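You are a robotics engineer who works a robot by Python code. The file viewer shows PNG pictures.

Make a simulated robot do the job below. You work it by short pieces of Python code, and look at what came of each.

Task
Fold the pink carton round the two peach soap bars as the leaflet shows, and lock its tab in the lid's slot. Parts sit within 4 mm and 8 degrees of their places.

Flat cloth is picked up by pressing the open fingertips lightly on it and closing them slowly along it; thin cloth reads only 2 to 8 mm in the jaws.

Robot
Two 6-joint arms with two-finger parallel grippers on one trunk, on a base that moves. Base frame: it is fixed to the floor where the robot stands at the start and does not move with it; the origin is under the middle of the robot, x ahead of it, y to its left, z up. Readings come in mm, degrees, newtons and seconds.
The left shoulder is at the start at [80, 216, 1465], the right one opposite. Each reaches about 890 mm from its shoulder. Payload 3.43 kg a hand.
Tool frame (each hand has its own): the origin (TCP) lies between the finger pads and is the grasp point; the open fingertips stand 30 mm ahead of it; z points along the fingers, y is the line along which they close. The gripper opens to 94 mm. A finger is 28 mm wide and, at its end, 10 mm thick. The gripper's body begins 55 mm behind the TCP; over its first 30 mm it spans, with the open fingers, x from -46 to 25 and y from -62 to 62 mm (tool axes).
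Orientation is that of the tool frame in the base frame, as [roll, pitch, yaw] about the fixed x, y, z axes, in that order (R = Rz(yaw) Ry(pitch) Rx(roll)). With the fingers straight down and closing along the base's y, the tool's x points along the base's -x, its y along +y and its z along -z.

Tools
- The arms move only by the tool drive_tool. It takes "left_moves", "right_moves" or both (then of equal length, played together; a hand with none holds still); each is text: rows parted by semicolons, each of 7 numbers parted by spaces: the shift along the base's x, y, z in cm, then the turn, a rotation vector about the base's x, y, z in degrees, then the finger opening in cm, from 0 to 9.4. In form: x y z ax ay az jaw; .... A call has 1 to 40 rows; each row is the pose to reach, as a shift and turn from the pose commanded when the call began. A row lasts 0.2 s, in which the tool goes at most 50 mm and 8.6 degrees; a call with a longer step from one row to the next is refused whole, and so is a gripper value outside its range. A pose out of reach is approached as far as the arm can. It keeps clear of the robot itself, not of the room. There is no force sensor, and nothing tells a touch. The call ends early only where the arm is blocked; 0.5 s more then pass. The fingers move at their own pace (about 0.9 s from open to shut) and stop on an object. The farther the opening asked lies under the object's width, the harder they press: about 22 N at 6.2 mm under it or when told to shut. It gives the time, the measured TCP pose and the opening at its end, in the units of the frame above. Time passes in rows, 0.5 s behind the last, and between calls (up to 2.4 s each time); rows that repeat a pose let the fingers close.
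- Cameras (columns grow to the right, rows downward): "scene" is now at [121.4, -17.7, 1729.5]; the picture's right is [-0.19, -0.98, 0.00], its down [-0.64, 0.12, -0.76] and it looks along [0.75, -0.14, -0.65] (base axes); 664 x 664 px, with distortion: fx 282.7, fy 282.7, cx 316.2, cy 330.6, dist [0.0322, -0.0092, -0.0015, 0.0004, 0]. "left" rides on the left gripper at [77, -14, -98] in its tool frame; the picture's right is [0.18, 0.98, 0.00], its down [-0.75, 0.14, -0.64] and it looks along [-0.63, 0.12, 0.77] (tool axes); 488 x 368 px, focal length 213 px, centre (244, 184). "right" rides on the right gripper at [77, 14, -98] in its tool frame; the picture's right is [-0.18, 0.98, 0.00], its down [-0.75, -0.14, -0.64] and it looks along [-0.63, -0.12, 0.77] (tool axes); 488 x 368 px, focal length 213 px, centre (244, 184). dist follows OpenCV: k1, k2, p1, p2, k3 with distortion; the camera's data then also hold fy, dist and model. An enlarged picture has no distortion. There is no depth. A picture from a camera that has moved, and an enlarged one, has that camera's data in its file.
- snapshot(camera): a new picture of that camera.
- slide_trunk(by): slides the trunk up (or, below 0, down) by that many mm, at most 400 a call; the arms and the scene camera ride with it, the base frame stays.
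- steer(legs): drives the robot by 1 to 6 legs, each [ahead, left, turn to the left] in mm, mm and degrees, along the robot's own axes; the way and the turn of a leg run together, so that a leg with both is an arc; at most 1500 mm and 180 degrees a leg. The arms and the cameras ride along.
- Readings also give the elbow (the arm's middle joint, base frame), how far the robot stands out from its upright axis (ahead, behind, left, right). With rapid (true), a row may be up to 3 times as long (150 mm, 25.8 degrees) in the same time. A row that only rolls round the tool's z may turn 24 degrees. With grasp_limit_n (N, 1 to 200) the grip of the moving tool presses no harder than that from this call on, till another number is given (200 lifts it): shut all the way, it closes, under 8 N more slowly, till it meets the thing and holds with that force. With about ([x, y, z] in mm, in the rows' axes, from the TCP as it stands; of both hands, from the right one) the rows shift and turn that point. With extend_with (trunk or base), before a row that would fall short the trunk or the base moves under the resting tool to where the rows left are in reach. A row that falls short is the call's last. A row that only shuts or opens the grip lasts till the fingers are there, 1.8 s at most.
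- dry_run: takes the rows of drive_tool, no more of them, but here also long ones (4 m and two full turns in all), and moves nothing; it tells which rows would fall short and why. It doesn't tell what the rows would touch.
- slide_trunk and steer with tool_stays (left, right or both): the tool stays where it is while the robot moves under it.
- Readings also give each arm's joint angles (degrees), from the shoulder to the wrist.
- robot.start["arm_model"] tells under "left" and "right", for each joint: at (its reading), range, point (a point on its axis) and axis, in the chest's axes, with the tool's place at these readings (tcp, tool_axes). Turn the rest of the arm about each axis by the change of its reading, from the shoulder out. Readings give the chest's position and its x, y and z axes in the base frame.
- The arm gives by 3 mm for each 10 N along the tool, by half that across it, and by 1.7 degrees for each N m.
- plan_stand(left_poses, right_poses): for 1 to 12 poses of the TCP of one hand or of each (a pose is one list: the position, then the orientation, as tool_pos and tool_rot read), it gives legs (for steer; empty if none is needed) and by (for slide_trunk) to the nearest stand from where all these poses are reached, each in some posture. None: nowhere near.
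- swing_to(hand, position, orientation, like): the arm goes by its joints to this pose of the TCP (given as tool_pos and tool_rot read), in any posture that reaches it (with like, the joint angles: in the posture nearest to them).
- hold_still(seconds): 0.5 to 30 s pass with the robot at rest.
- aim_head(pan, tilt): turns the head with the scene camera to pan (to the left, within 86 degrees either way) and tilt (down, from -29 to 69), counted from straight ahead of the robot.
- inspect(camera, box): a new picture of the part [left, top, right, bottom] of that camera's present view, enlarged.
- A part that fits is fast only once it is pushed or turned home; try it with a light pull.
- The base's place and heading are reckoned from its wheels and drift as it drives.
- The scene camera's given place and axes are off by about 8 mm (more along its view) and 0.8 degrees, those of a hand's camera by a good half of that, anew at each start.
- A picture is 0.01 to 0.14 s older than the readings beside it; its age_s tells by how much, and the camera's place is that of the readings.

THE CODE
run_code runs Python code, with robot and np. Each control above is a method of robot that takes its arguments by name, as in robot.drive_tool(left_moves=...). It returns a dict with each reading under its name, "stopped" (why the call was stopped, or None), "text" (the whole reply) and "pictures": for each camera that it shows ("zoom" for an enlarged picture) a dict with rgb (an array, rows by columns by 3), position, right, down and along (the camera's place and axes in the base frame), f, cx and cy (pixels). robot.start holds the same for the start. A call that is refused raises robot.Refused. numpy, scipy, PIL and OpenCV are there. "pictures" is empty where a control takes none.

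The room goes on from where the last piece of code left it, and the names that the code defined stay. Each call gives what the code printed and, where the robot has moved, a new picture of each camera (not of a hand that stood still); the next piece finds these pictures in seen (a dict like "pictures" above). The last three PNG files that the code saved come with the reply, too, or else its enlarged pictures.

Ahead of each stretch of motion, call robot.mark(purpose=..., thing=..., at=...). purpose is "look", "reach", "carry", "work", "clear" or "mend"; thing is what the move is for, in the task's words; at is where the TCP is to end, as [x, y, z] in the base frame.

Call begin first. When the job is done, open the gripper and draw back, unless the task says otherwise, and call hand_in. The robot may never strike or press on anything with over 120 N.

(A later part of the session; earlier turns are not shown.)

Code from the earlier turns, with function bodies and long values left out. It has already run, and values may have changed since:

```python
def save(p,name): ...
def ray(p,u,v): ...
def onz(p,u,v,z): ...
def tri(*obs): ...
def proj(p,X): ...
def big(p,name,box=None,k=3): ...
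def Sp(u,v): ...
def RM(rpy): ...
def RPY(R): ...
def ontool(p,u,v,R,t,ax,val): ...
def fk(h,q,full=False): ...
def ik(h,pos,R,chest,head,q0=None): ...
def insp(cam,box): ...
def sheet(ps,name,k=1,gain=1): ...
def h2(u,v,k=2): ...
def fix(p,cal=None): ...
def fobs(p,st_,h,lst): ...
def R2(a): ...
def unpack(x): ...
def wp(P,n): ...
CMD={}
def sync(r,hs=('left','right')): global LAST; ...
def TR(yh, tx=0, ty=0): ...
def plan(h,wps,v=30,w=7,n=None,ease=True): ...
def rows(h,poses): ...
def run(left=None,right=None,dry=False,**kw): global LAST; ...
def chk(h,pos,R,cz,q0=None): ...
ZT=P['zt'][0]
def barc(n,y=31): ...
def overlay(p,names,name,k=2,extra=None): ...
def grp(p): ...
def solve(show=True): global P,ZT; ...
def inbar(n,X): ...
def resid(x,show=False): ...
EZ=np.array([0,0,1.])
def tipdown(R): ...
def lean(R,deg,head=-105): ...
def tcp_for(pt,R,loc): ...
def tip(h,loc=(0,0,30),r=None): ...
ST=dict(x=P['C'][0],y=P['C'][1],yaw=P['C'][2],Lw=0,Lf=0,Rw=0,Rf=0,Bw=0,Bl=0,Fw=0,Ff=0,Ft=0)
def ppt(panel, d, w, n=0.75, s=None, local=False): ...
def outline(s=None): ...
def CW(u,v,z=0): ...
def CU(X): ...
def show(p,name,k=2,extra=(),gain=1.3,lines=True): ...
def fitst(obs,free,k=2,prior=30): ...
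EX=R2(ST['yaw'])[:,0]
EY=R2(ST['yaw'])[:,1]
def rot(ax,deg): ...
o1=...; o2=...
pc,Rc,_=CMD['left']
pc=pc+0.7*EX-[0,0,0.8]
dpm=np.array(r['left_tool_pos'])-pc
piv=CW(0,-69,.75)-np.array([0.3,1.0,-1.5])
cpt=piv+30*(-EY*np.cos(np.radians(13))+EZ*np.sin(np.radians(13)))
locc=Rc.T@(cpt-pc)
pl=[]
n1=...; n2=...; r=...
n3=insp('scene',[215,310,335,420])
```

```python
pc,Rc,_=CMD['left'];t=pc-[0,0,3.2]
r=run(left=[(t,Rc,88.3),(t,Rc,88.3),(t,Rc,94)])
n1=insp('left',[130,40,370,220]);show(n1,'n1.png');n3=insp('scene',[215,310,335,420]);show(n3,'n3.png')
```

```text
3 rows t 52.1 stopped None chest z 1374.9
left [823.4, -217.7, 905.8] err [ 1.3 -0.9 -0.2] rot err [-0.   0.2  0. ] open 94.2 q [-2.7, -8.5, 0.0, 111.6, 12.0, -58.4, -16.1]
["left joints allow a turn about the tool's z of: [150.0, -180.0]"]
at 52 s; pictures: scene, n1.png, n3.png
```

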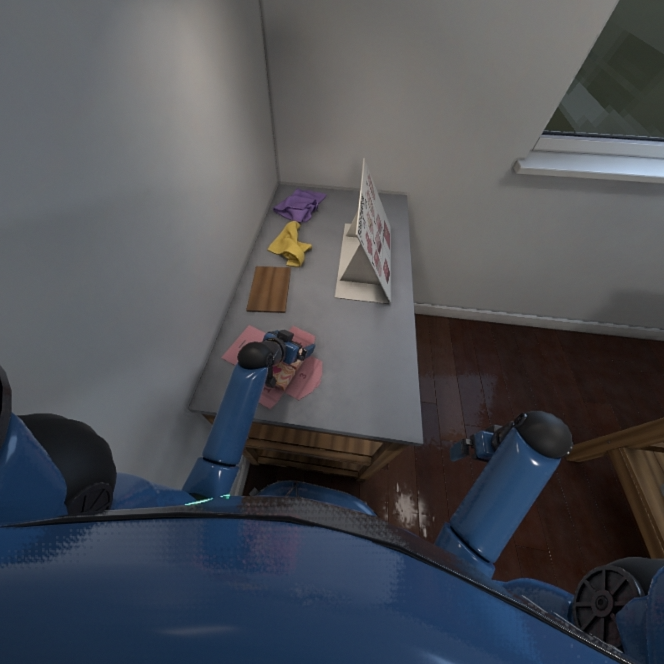

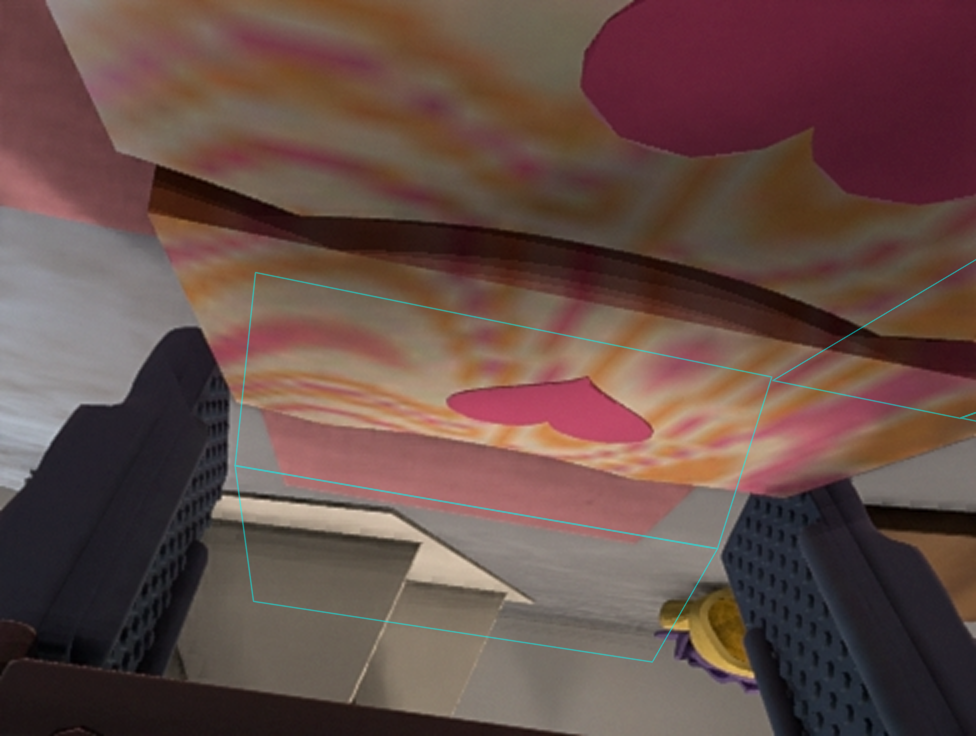

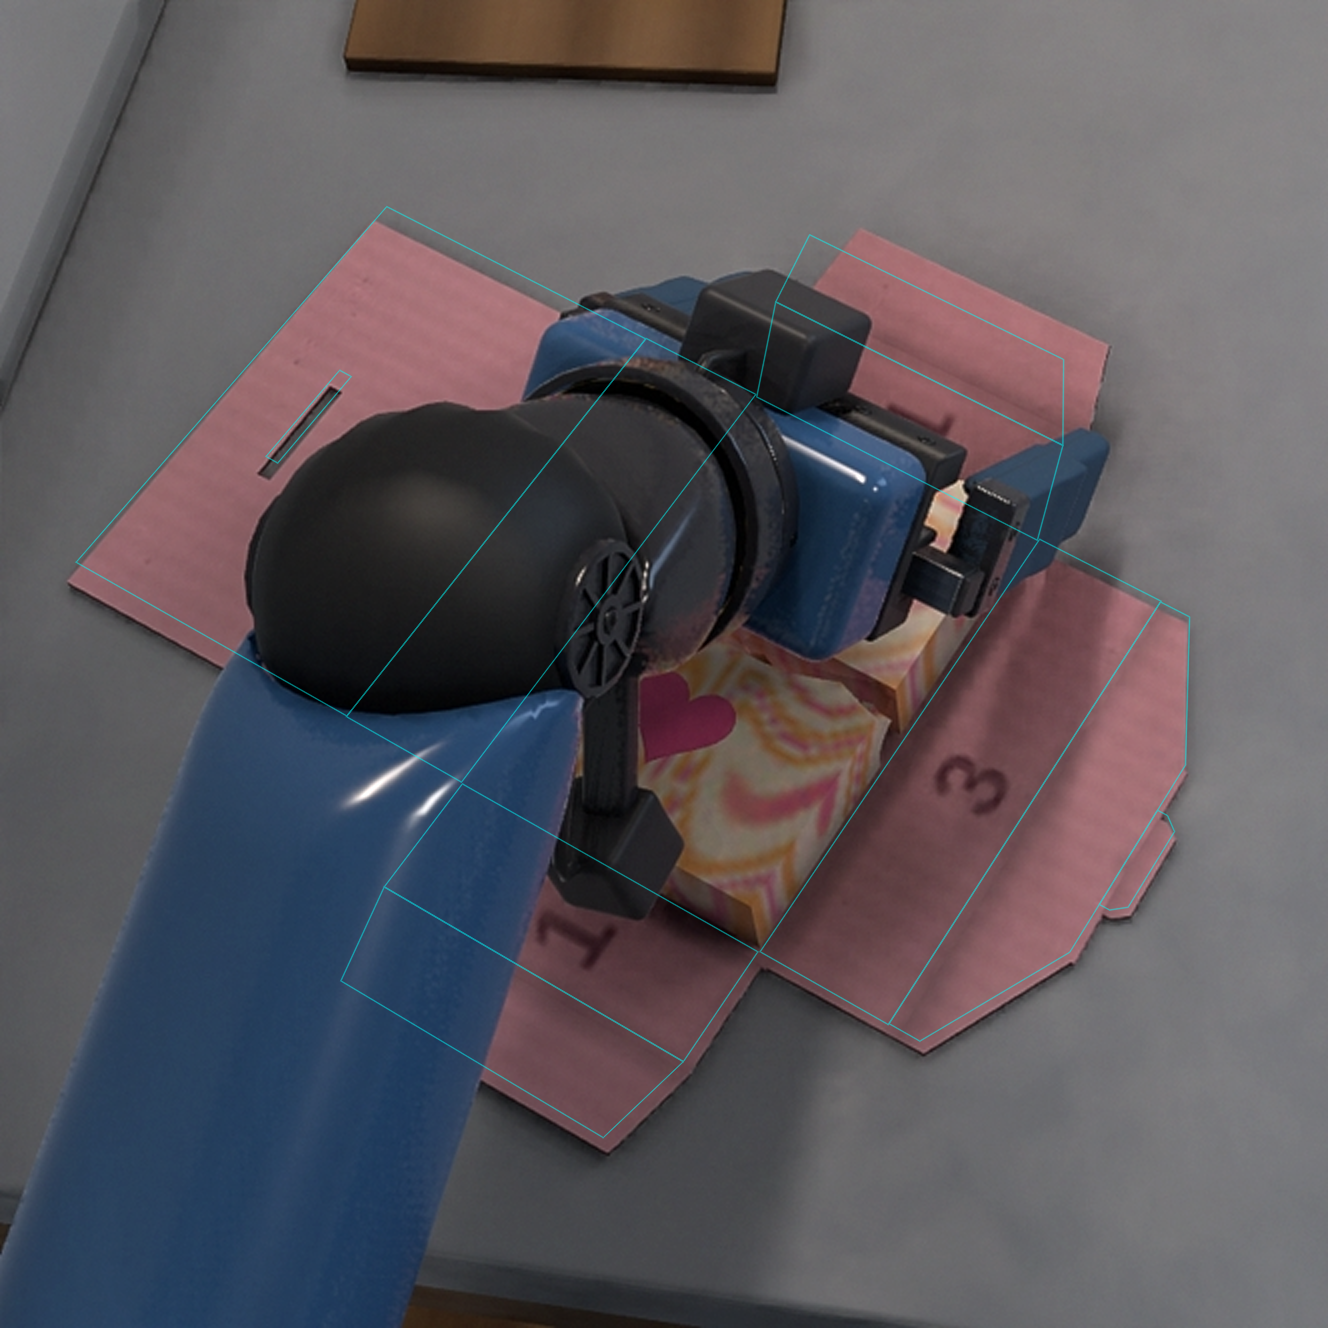

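```python
fitst([(n3,{'lidR':(376,222),'lidL':(68,582),'f2R':(1186,624),'f3R':(1185,772),'f2L':(922,1050),'bNL':(760,965),'snearL':(605,1151),'sfarR':(861,230),'snearR':(1107,347)}),(n1,{'snearR':(285,482),'sfarR':(636,542)})],['x','y','yaw','Rw','Rf'])
print(CU(tip('left',(14,0,30))),CU(tip('left',(-14,0,30))))
```

```text
{'x': 852.9, 'y': -164.7, 'yaw': -29.3, 'Lw': 0, 'Lf': 0, 'Rw': 17.9, 'Rf': 18.6, 'Bw': 0, 'Bl': 0, 'Fw': 0, 'Ff': 0, 'Ft': 0} res [-0.3 -0.5 -0.1 -0.2  0.  -0.4 -0.2 -0.2  0.   0.4  0.1  0.   0.2  0.4 -0.2  0.2  0.1  0.2  0.4  0.3 -0.8 -0.1]
[  0.3 -72.6  13.4] [  0.5 -92.   33.6]
at 52 s; pictures: none, as the robot has not moved
```

```python
ST['Rf']=0
fitst([(n3,{'sfarR':(861,230),'snearR':(1107,347)}),(n1,{'snearR':(285,482),'sfarR':(636,542)})],['Rw'])
n4=insp('scene',[280,320,325,365]);show(n4,'n4.png')
```

```text
{'x': 852.9, 'y': -164.7, 'yaw': -29.3, 'Lw': 0, 'Lf': 0, 'Rw': 25.4, 'Rf': 0, 'Bw': 0, 'Bl': 0, 'Fw': 0, 'Ff': 0, 'Ft': 0} res [ 0.3 -0.5  0.6 -0.5  0.5  0.3 -1.1 -0.1]
at 52 s; pictures: n4.png
```

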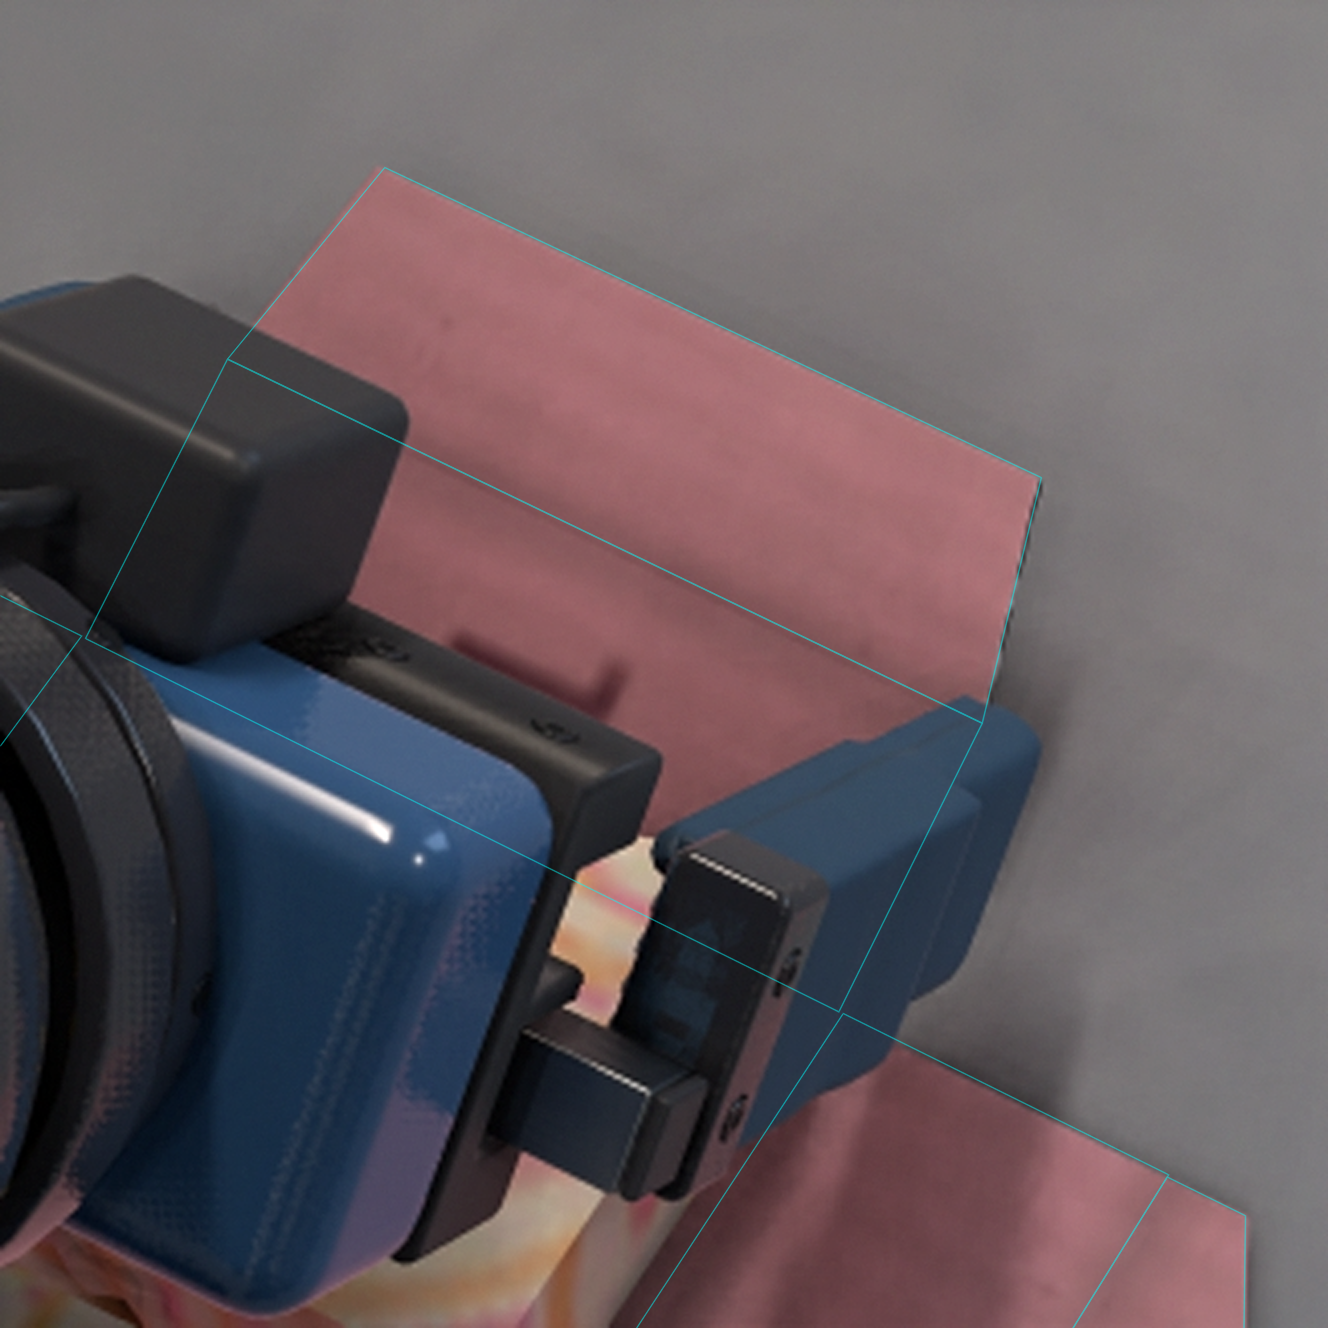

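```python
def upd():
    global EX,EY;EX=R2(ST['yaw'])[:,0];EY=R2(ST['yaw'])[:,1]
upd()
robot.mark(purpose='reach',thing='far side wall of the pink carton',at=CW(0,-150,40).round().tolist())
r=robot.slide_trunk(by=45,tool_stays='left');print(r['text']);sync(r,('right',));LAST=r
print(np.array(r['left_tool_pos'])-CMD['left'][0])
CMD['left'][0]=np.array(r['left_tool_pos'])-np.array([.5,-.4,-.8]);CMD['left'][1]=RM(r['left_tool_rot'])
OFF=np.array([0.3,0,-1.0])
def farp(v,z,ty,j,u=0,sp=None):
    R=TR(ST['yaw'],ty=ty);w=(tcp_for(CW(u,v,z),R,(14,0,30))-OFF,R,j);return w+((sp,) if sp else ())
pl=plan('left',[farp(-100,18,-18,94),farp(-128,16,8,94),farp(-130,13,15,40,sp=3)],v=16,w=7.5)
run(left=pl,dry=True)
sweep=[farp(*a,40) for a in ((-124,13,15),(-119,15,15),(-115,20,15),(-110.5,25,15),(-104,28.5,15),(-97,30,14),(-89,30,12),(-81,30,9),(-74,29.5,6),(-69.5,29,4),(-67.5,29,3))]
r=run(left=pl+sweep,dry=True)
```

```text
time_s: 53.4
left_tool_pos: [823.3, -216.9, 903.9]
left_tool_rot: [-179.8, 46.1, 61.2]
left_opening: 94.2
left_joint angles: [-2.8, -8.9, 0.0, 104.4, 13.1, -51.0, -18.1]
left_elbow: [979.2, 220.0, 1053.3]
right_tool_pos: [380.7, 93.0, 953.4]
right_tool_rot: [180.0, 0.0, 77.8]
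right_opening: 93.9
right_joint angles: [28.0, -12.1, 0.0, 127.7, 0.0, -115.6, -28.0]
right_elbow: [578.4, 324.8, 1053.8]
trunk travel left (down, up): [-751.0, 89.0]
robot x, y, heading: [775.3, 326.8, -102.6]
stands out: [567.0, 336.0, 363.0, 401.0]
chest position: [777.2, 324.9, 1416.5]
chest axes: [[-0.2107, -0.9776, -0.0001], [0.9776, -0.2107, 0.0], [0.0, -0.0001, 1.0]]
head pan, tilt: [11.9, 56.0]
[ 1.2 -0.1 -2.1]
11 rows: every row is in reach
22 rows: every row is in reach
at 53 s; pictures: scene, right
```

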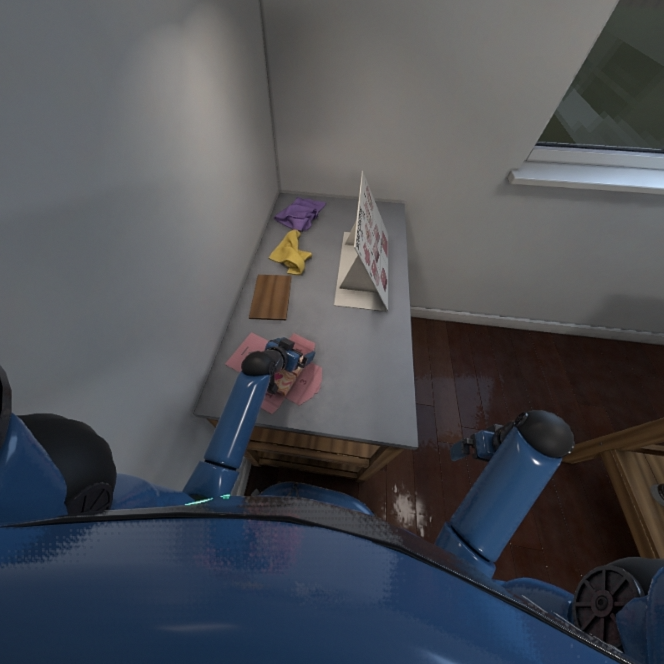

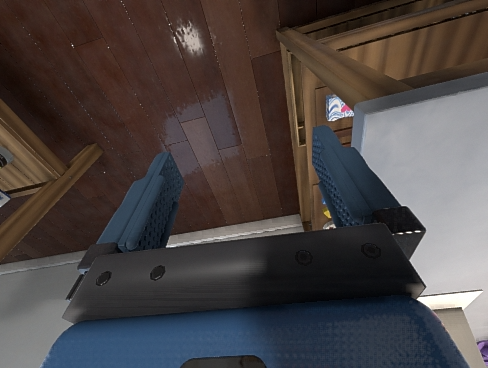

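```python
r=run(left=pl)
robot.mark(purpose='work',thing='far side wall of the pink carton',at=sweep[-1][0].round().tolist())
r=run(left=sweep)
ST['Rw']=90
n1=insp('left',[110,20,390,230]);show(n1,'n1.png');n3=insp('scene',[215,315,335,425]);show(n3,'n3.png')
print(CU(tip('left',(14,0,30))))
```

```text
11 rows t 56.2 stopped None chest z 1419.5
left [779.4, -297.0, 899.9] err [ 1.  -0.4 -1. ] rot err [ 0.   0.1 -0. ] open 39.6 q [-9.8, 44.6, 0.0, 35.9, -1.8, -95.5, -7.4]
["left joints allow a turn about the tool's z of: [160.0, -180.0]"]
11 rows t 58.8 stopped None chest z 1418.7
left [812.1, -238.8, 919.5] err [ 0.2 -1.7 -1.2] rot err [-0.1 -0.2 -0.1] open 39.6 q [-8.2, 20.3, 0.0, 82.3, -0.7, -105.5, -9.2]
["left joints allow a turn about the tool's z of: [160.0, -180.0]"]
[  0.9 -69.   28.8]
at 59 s; pictures: scene, left, n1.png, n3.png
```

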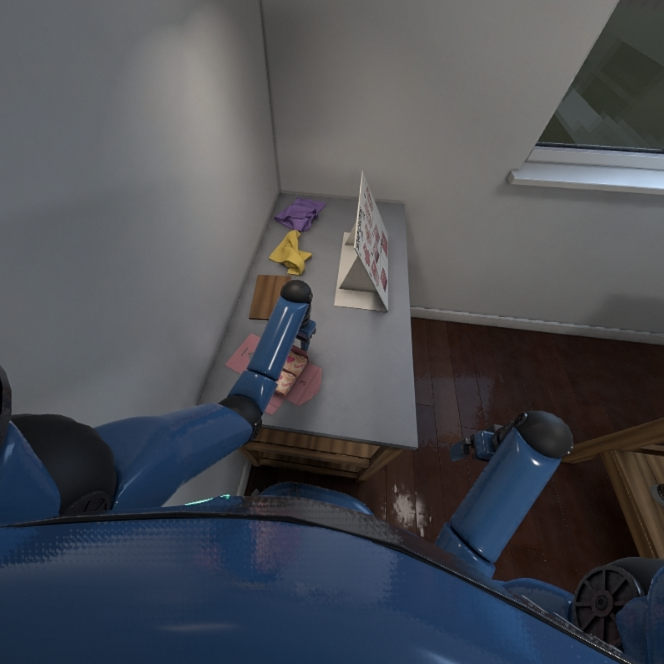

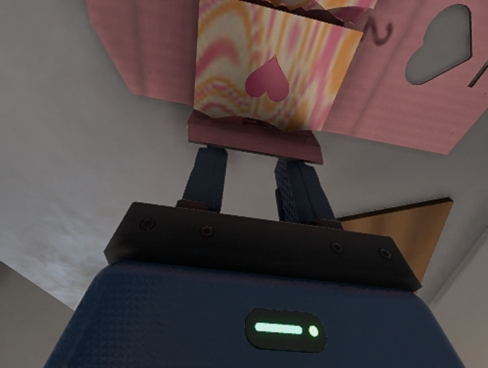

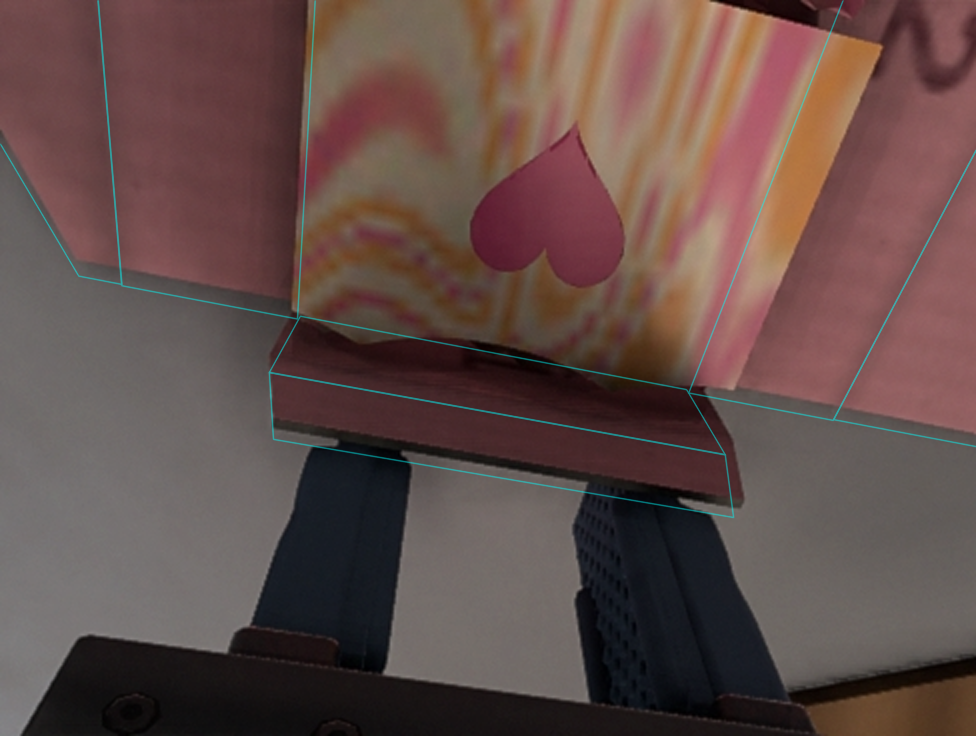

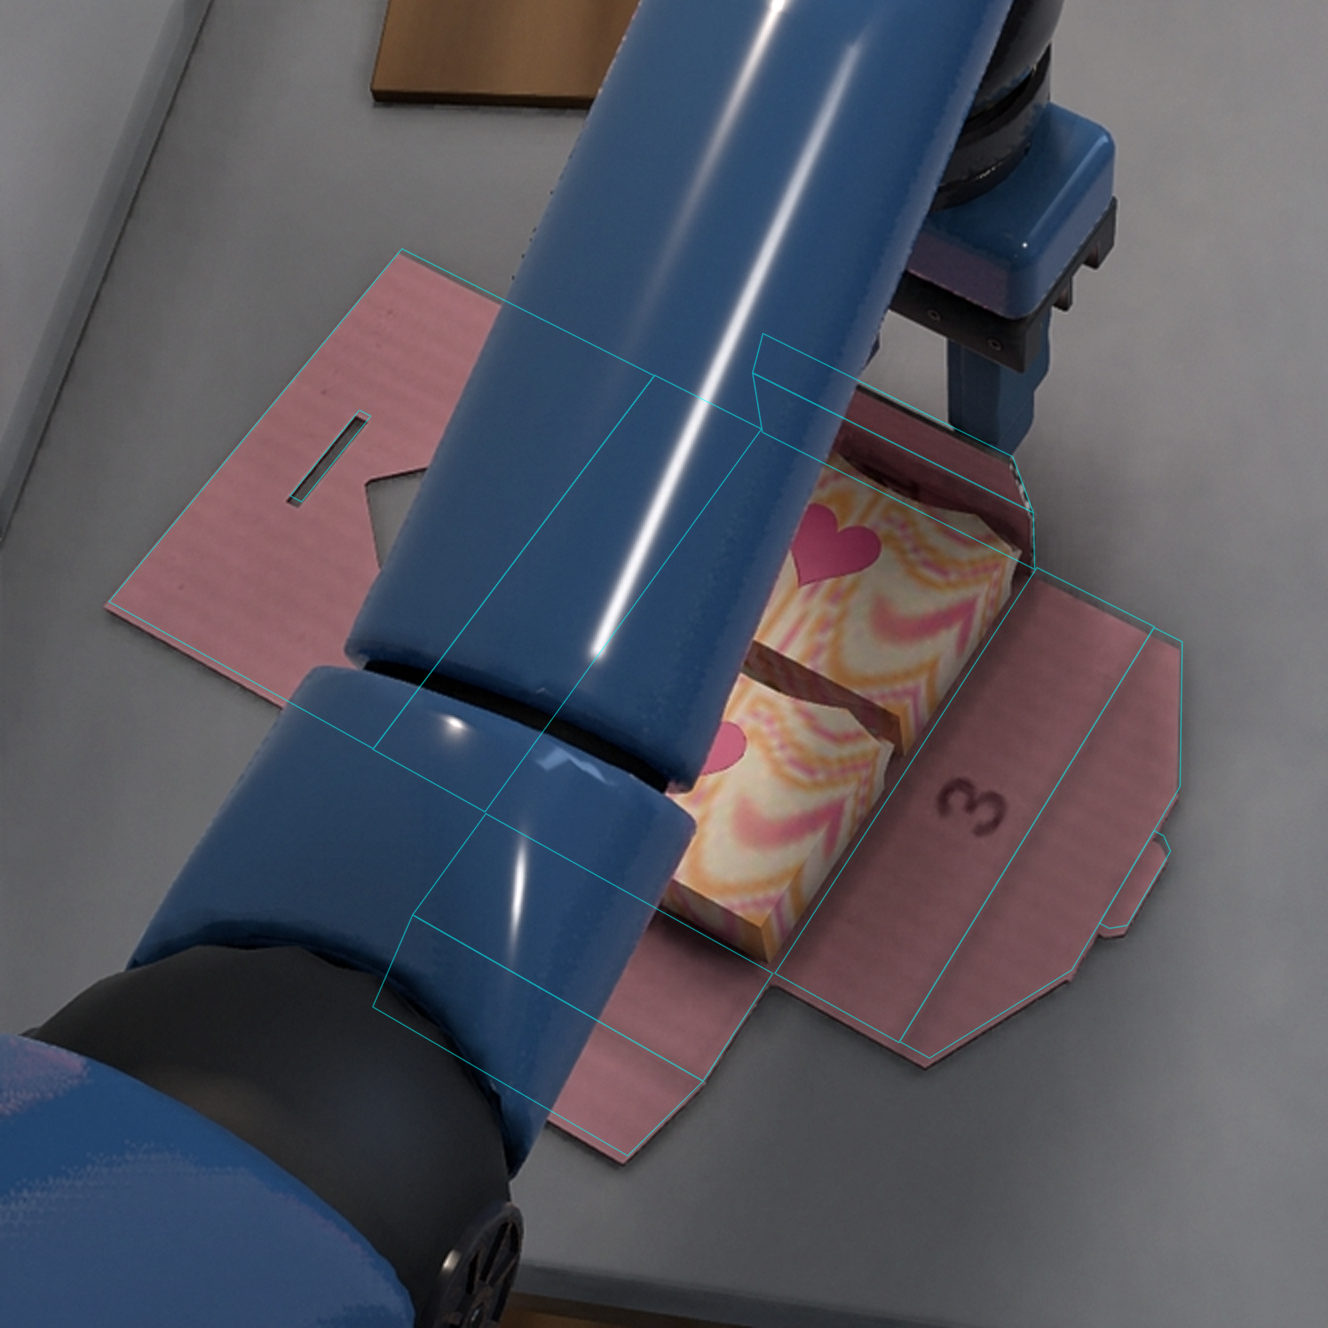

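```python
fitst([(n3,{'lidR':(399,253),'lidL':(104,606),'f2R':(1179,650),'f3R':(1177,795),'f2L':(924,1066),'bNL':(772,985),'snearL':(622,1162),'snearR':(1011,458)}),(n1,{'snearR':(272,421),'sfarR':(741,498),'shnearR':(269,358),'shfarR':(733,440)})],['x','y','yaw','Rw','Rf']);upd()
robot.hold_still(seconds=2.5)
robot.mark(purpose='clear',thing='far side wall of the pink carton',at=CW(0,-125,85).round().tolist())
r=run(left=plan('left',[farp(-85,36,3,40),farp(-112,55,0,40)],v=14))
n1=insp('left',[110,20,390,230]);show(n1,'n1.png');n3=insp('scene',[215,315,335,425]);show(n3,'n3.png')
```

```text
{'x': 853.8, 'y': -162.6, 'yaw': -29.4, 'Lw': 0, 'Lf': 0, 'Rw': 91.4, 'Rf': -2.4, 'Bw': 0, 'Bl': 0, 'Fw': 0, 'Ff': 0, 'Ft': 0} res [-0.4  0.2 -0.   0.4 -0.2 -0.4 -0.2 -0.4  0.2 -0.1 -0.6 -0.9  0.   0.4 -0.8  1.7 -0.   0.4 -0.6  1.1 -0.2 -0.4 -0.8  0.1]
5 rows t 62.9 stopped None chest z 1418.8
left [790.6, -274.2, 947.2] err [-1.1 -1.8 -0.3] rot err [ 0.3 -0.1  0.1] open 39.6 q [-8.7, 26.1, 0.0, 78.2, 0.0, -104.5, -8.4]
["left joints allow a turn about the tool's z of: [160.0, -180.0]"]
at 63 s; pictures: scene, left, n1.png, n3.png
```

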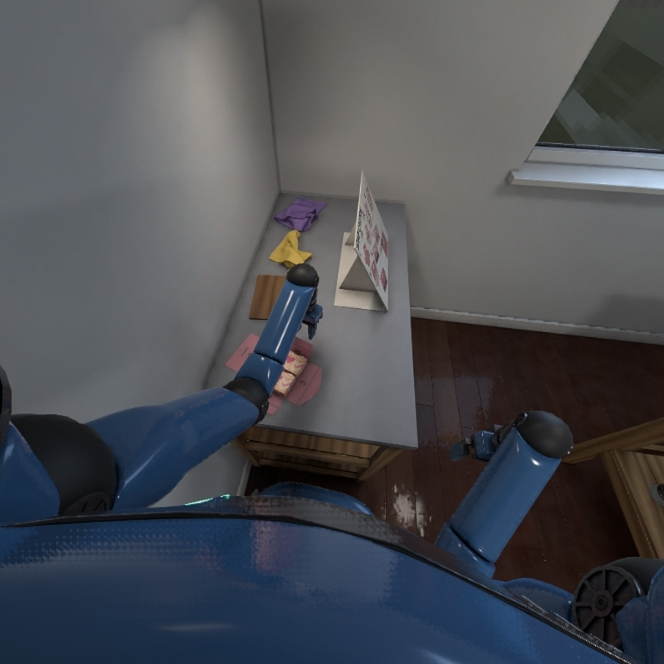

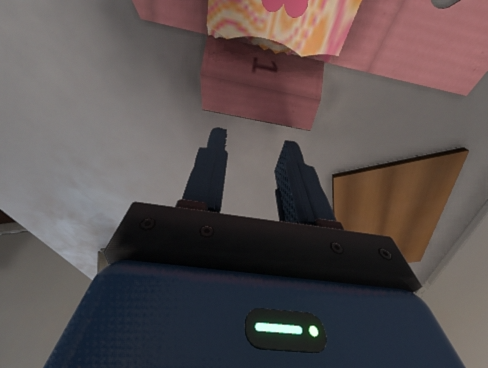

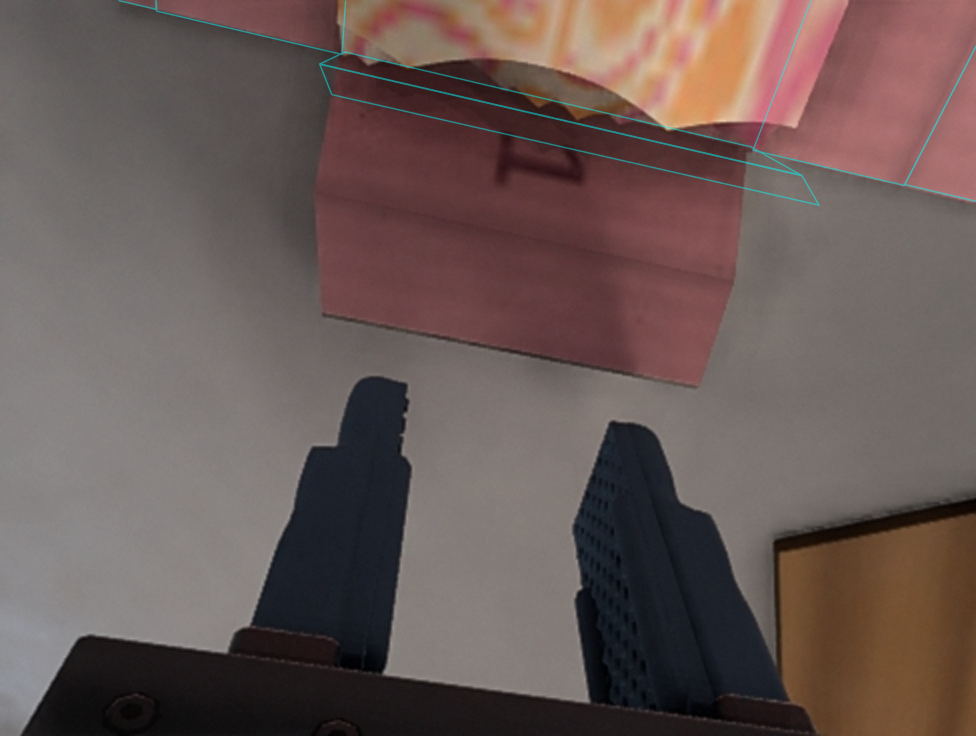

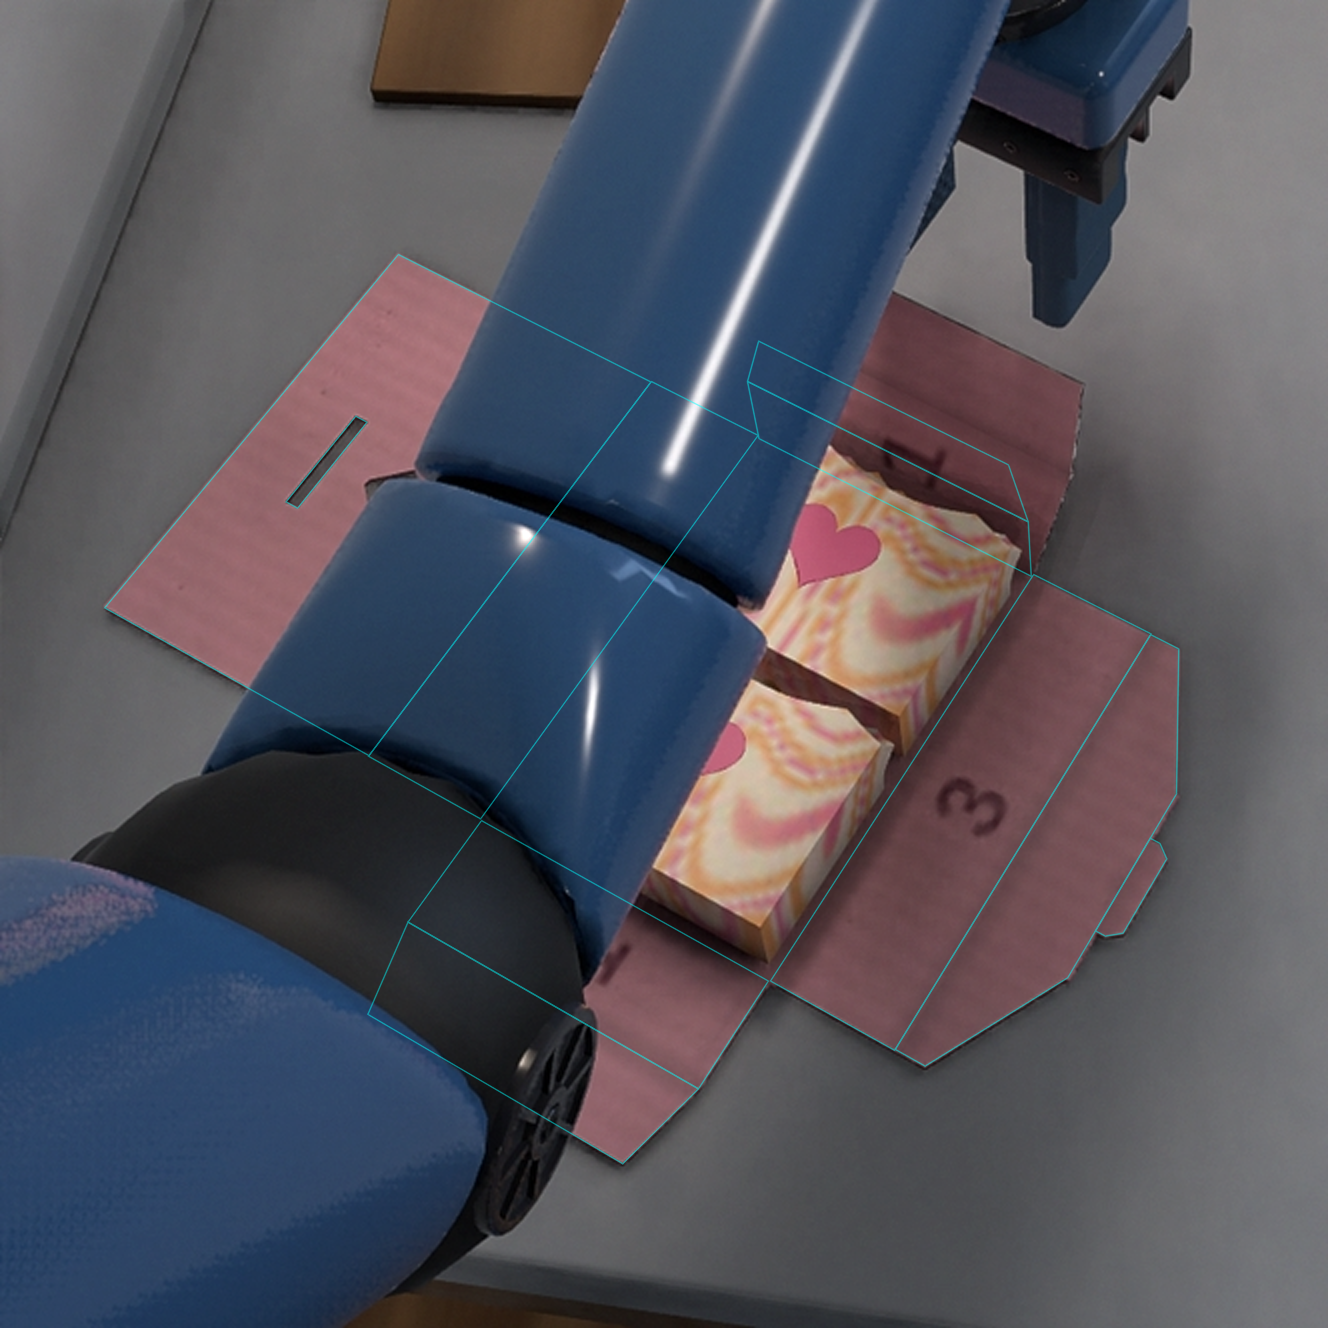

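```python
ST['Rw']=45
fitst([(n3,{'snearR':(1083,385),'shnearR':(1074,470)}),(n1,{'snearR':(323,314),'sfarR':(698,385),'shnearR':(315,193),'shfarR':(734,281)})],['Rw','Rf'])
```

```text
{'x': 853.8, 'y': -162.6, 'yaw': -29.4, 'Lw': 0, 'Lf': 0, 'Rw': 46.5, 'Rf': 2.5, 'Bw': 0, 'Bl': 0, 'Fw': 0, 'Ff': 0, 'Ft': 0} res [-0.5 -0.7 -1.   0.4  0.9  0.3  1.   0.6  0.8  0.7  0.8  0.8]
at 63 s; pictures: none, as the robot has not moved
```

```python
ST['Rw']=47.5;ST['Rf']=0
OFF=np.array([0.,-.8,-.8])
g=farp(-77,10,0,94)
robot.mark(purpose='reach',thing='far side wall of the pink carton',at=g[0].round().tolist())
pl=[farp(-112,55,0,94),farp(-112,54,0,94),farp(-111,52,0,94),farp(-108,42,0,94),farp(-101,28,0,94),farp(-91,17,0,94),farp(-82,11.5,0,94),g]
r=run(left=pl)
n1=insp('left',[110,20,390,230]);show(n1,'n1.png');print(CU(tip('left',(14,0,30))))
```

```text
8 rows t 65.8 stopped None chest z 1418.8
left [810.2, -240.6, 902.1] err [ 1.   0.5 -0.2] rot err [0.  0.  0.2] open 93.8 q [-8.0, 19.0, 0.0, 81.0, 0.0, -100.0, -9.1]
["left joints allow a turn about the tool's z of: [160.0, -180.0]"]
[  0.2 -75.4  10.6]
at 66 s; pictures: scene, left, n1.png
```

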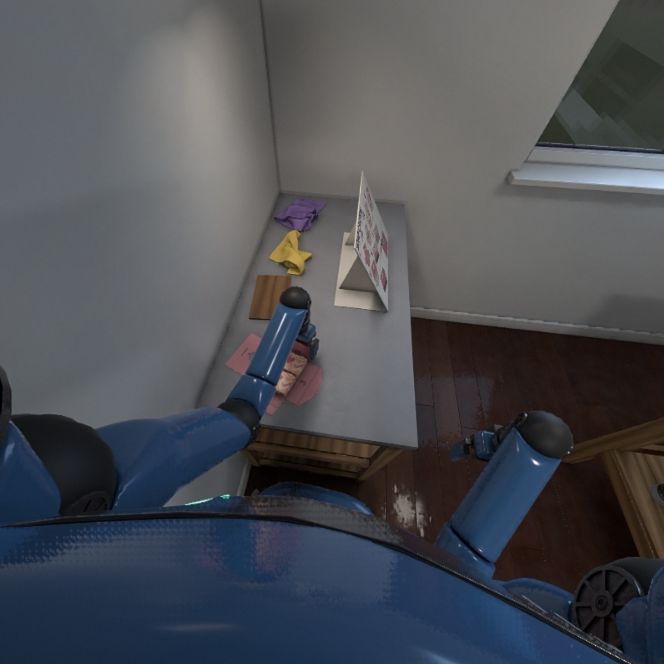

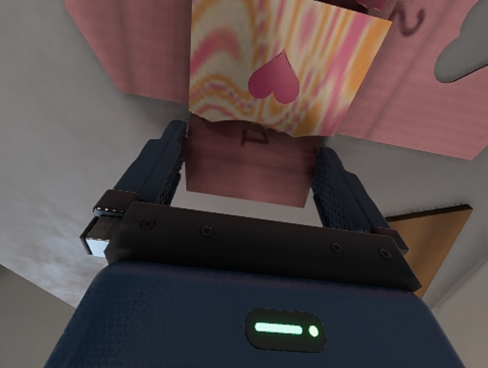

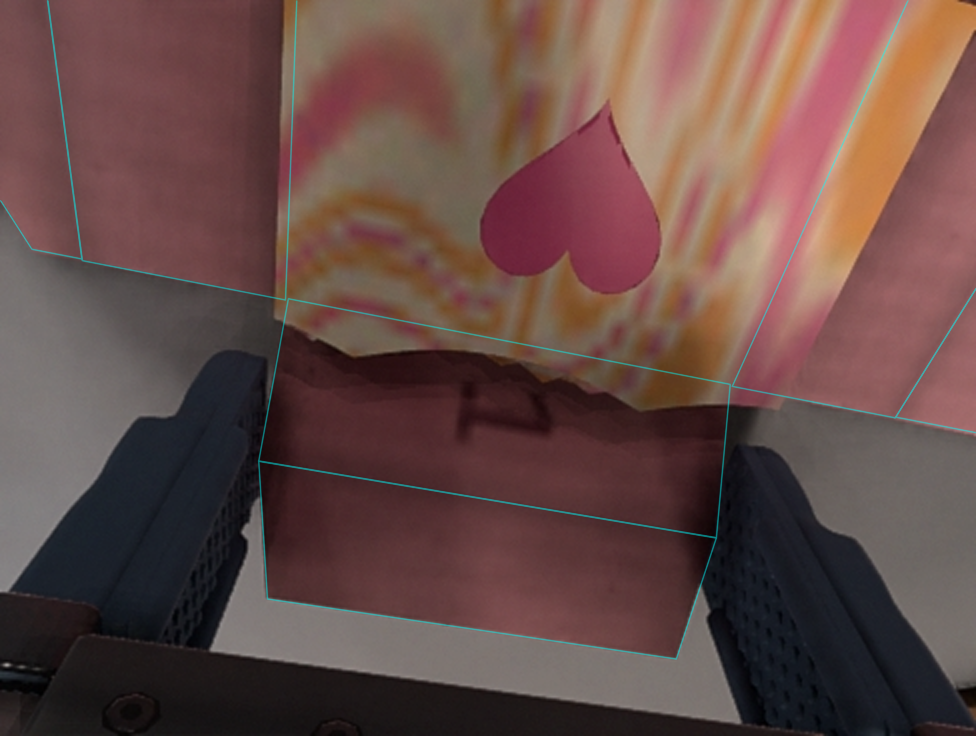

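```python
pc,Rc,_=CMD['left'];D=np.array([-54,-15,0.])
robot.mark(purpose='carry',thing='pink carton',at=(pc+D).round().tolist())
pl=[(pc,Rc,87)]+[(pc+D*a+[0,0,.8],Rc,87) for a in (.04,.14,.3,.5,.7,.86,.96,1)]+[(pc+D+[0,0,.3],Rc,87),(pc+D+[0,0,.3],Rc,94)]
r=run(left=pl)
ST['x']+=D[0];ST['y']+=D[1]
n1=insp('left',[110,20,390,230]);show(n1,'n1.png');n3=insp('scene',[232,315,348,425]);show(n3,'n3.png')
```

```text
11 rows t 68.6 stopped None chest z 1418.8
left [754.7, -255.6, 901.5] err [-0.5  0.5 -1.1] rot err [ 0.  -0.1 -0. ] open 93.8 q [-13.2, 25.2, 0.0, 71.6, 0.0, -96.8, -4.1]
["left joints allow a turn about the tool's z of: [160.0, -170.0]"]
at 69 s; pictures: scene, left, n1.png, n3.png
```

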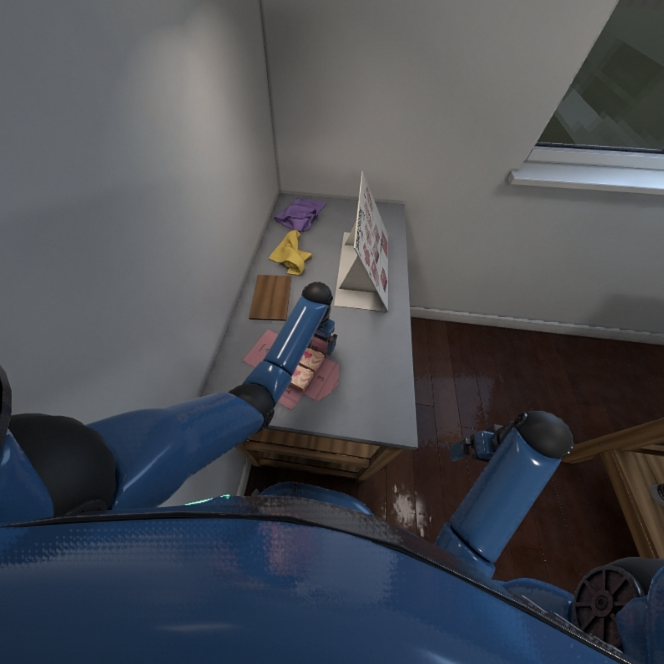

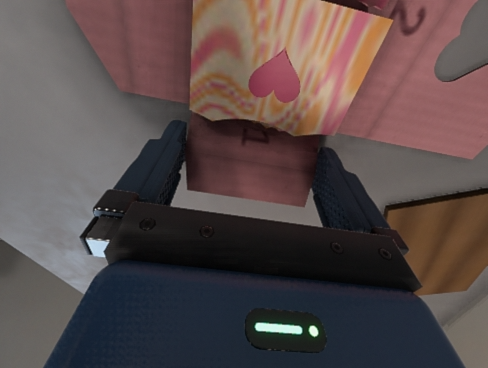

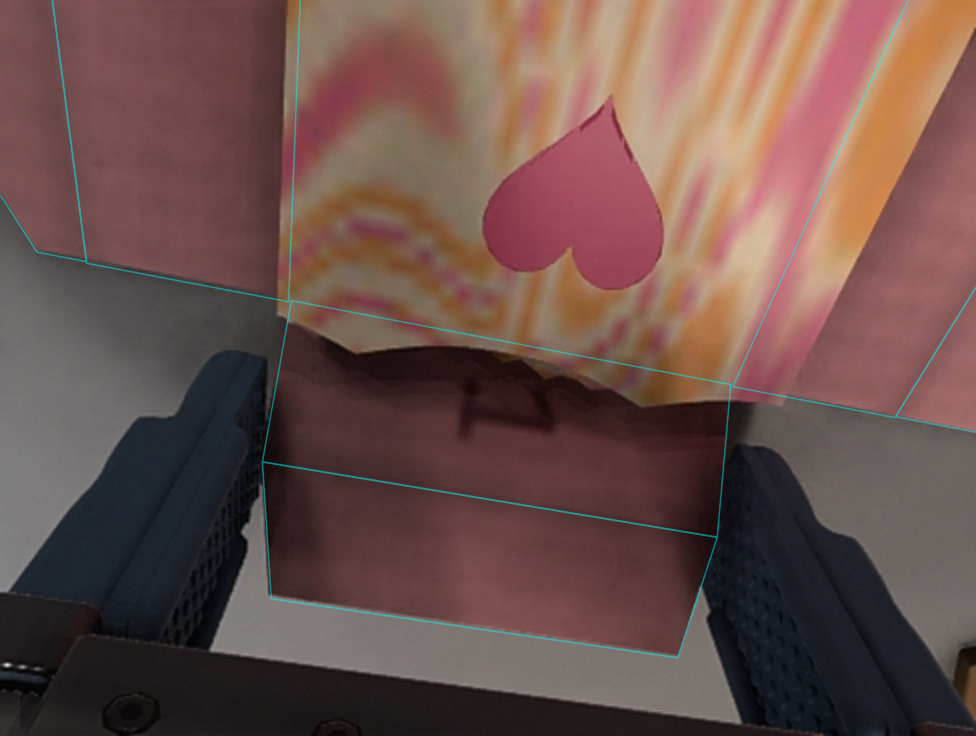

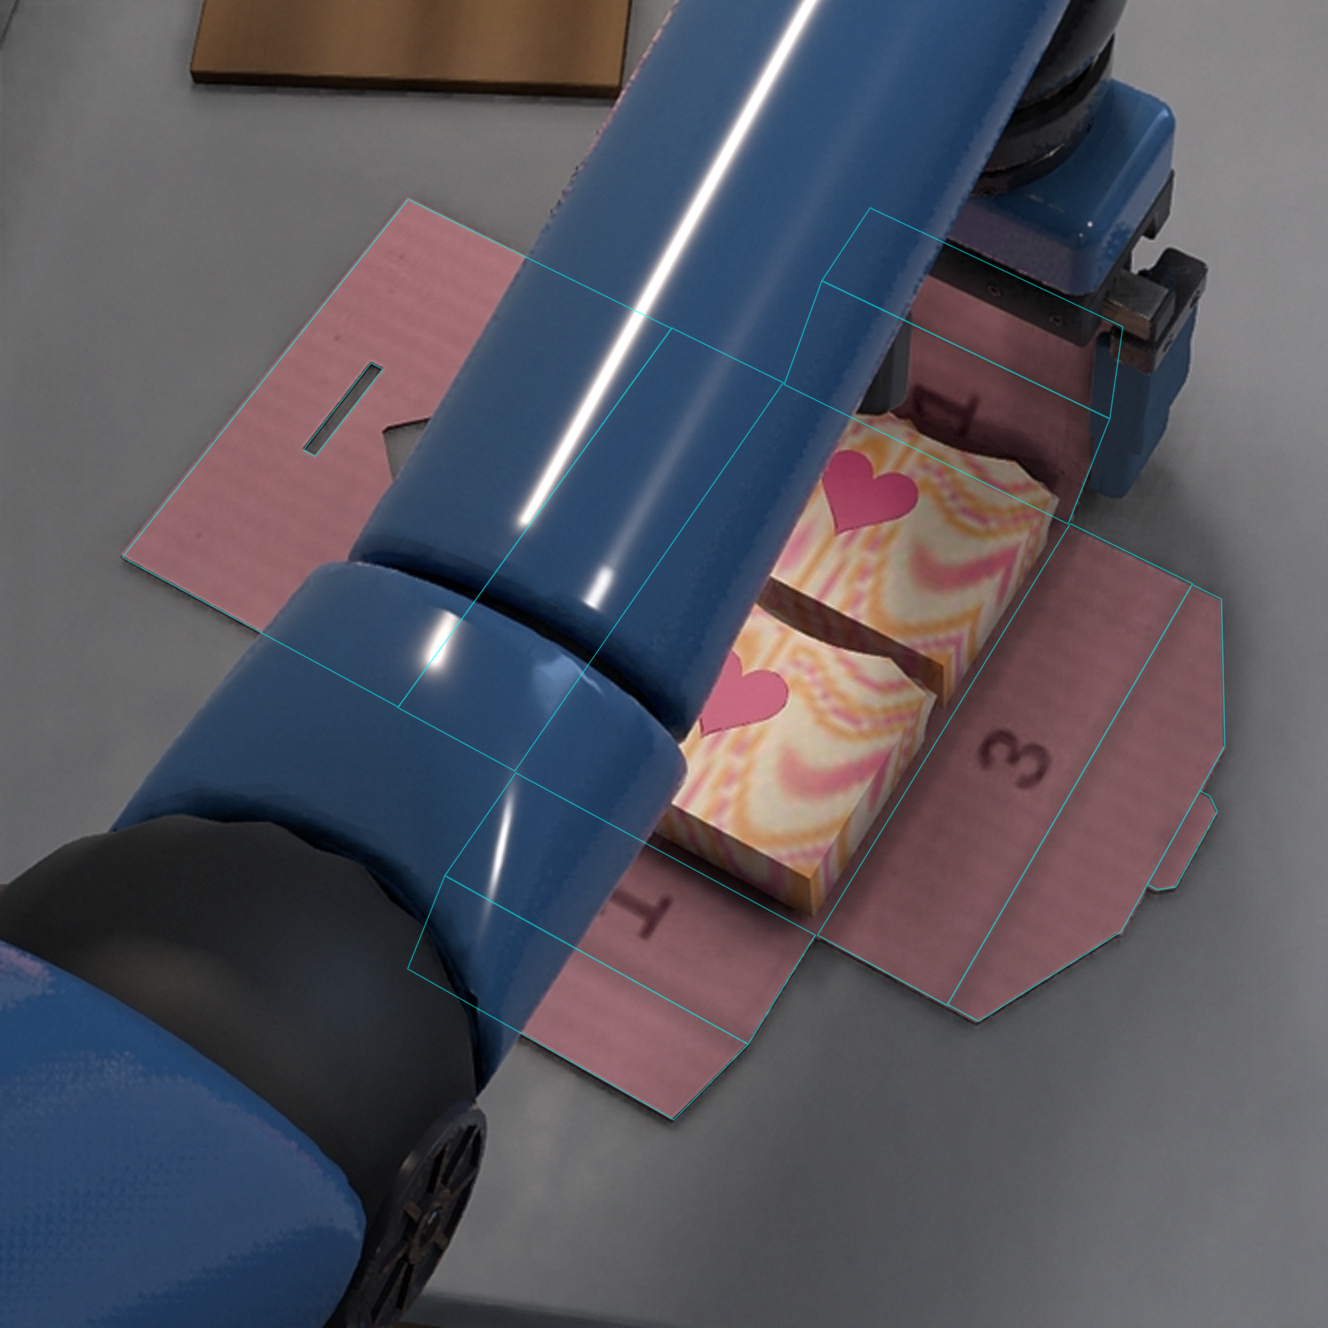

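```python
fitst([(n3,{'lidR':(407,199),'lidL':(121,557),'f2R':(1221,600),'f3R':(1224,747),'f2L':(977,1021),'bNL':(817,936),'snearL':(672,1118)})],['x','y','yaw']);upd()
q=fix(n3);print('A',CU(onz(q,*h2(811,873),ZT+26.5)),CU(onz(q,*h2(812,915),ZT+1.5)),'B',CU(onz(q,*h2(942,660),ZT+26.5)),CU(onz(q,*h2(945,706),ZT+1.5)))
q=fix(n1);print('B rough corners',CU(onz(q,*h2(278,314),ZT+26.5)),CU(onz(q,*h2(785,404),ZT+26.5)))
def RH(lam): return TR(ST['yaw']+90,ty=-lam)
for cz in (1480,1504):
    print(cz)
    Rn=TR(ST['yaw'],ty=-6);pn=tcp_for(CW(0,104,0),Rn,(14,0,30));piv=CW(0,69,.75)
    for a in (0,45,50,55): print(' near',a,chk('left',piv+rot(EX,a)@(pn-piv),rot(EX,a)@Rn,cz))
    for v,z in ((-71,31),(0,35)): print(' holder',chk('right',tcp_for(CW(-30,v,z),RH(52),(14,0,30)),RH(52),cz))
    print(' lid',chk('left',CW(190,-20,30),TR(ST['yaw']+90),cz),' front',chk('right',CW(-135,0,30),TR(ST['yaw']+90),cz))
```

```text
{'x': 800.0, 'y': -177.5, 'yaw': -29.4, 'Lw': 0, 'Lf': 0, 'Rw': 47.5, 'Rf': 0, 'Bw': 0, 'Bl': 0, 'Fw': 0, 'Ff': 0, 'Ft': 0} res [ 0.2 -0.1  0.1 -0.1 -0.1 -0.2 -0.1 -0.3  0.1  0.1 -0.3  0.1  0.1  0.5]
A [-42.5  63.5  26.5] [-42.6  64.6   1.5] B [-42.1  -4.1  26.5] [-43.4  -3.5   1.5]
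B rough corners [-43.5 -61.4  26.5] [ 45.4 -60.3  26.5]
1480
 near 0 ([-10.0, -8.0, 0.0, 102.0, 1.0, -87.0, -7.0], np.float64(0.0))
 near 45 ([-13.0, 25.0, 0.0, 52.0, -3.0, -115.0, -5.0], np.float64(7.0))
 near 50 ([-13.0, 30.0, 0.0, 41.0, -3.0, -115.0, -5.0], np.float64(3.1))
 near 55 ([-13.0, 37.0, 0.0, 25.0, -3.0, -111.0, -4.0], np.float64(0.0))
 holder ([-17.0, 14.0, 0.0, 66.0, 51.0, -57.0, -76.0], np.float64(0.0))
 holder ([-23.0, 4.0, 0.0, 80.0, 47.0, -55.0, -67.0], np.float64(0.0))
 lid ([10.0, 23.0, 0.0, 61.0, -0.0, -85.0, 62.0], np.float64(0.0))  front ([-30.0, 11.0, 0.0, 79.0, 0.0, -90.0, -42.0], np.float64(0.0))
1504
 near 0 ([-10.0, -8.0, 0.0, 97.0, 1.0, -83.0, -7.0], np.float64(0.0))
 near 45 ([-13.0, 26.0, 0.0, 46.0, -3.0, -111.0, -5.0], np.float64(0.0))
 near 50 ([-13.0, 33.0, 0.0, 31.0, -3.0, -108.0, -4.0], np.float64(0.0))
 near 55 ([-13.0, 42.0, 0.0, 12.0, -3.0, -101.0, -3.0], np.float64(8.3))
 holder ([-17.0, 16.0, 0.0, 59.0, 54.0, -54.0, -81.0], np.float64(0.0))
 holder ([-23.0, 5.0, 0.0, 74.0, 50.0, -52.0, -72.0], np.float64(0.0))
 lid ([10.0, 25.0, 0.0, 55.0, -0.0, -80.0, 62.0], np.float64(0.0))  front ([-30.0, 12.0, 0.0, 74.0, 0.0, -86.0, -42.0], np.float64(0.0))
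at 69 s; pictures: none, as the robot has not moved
```

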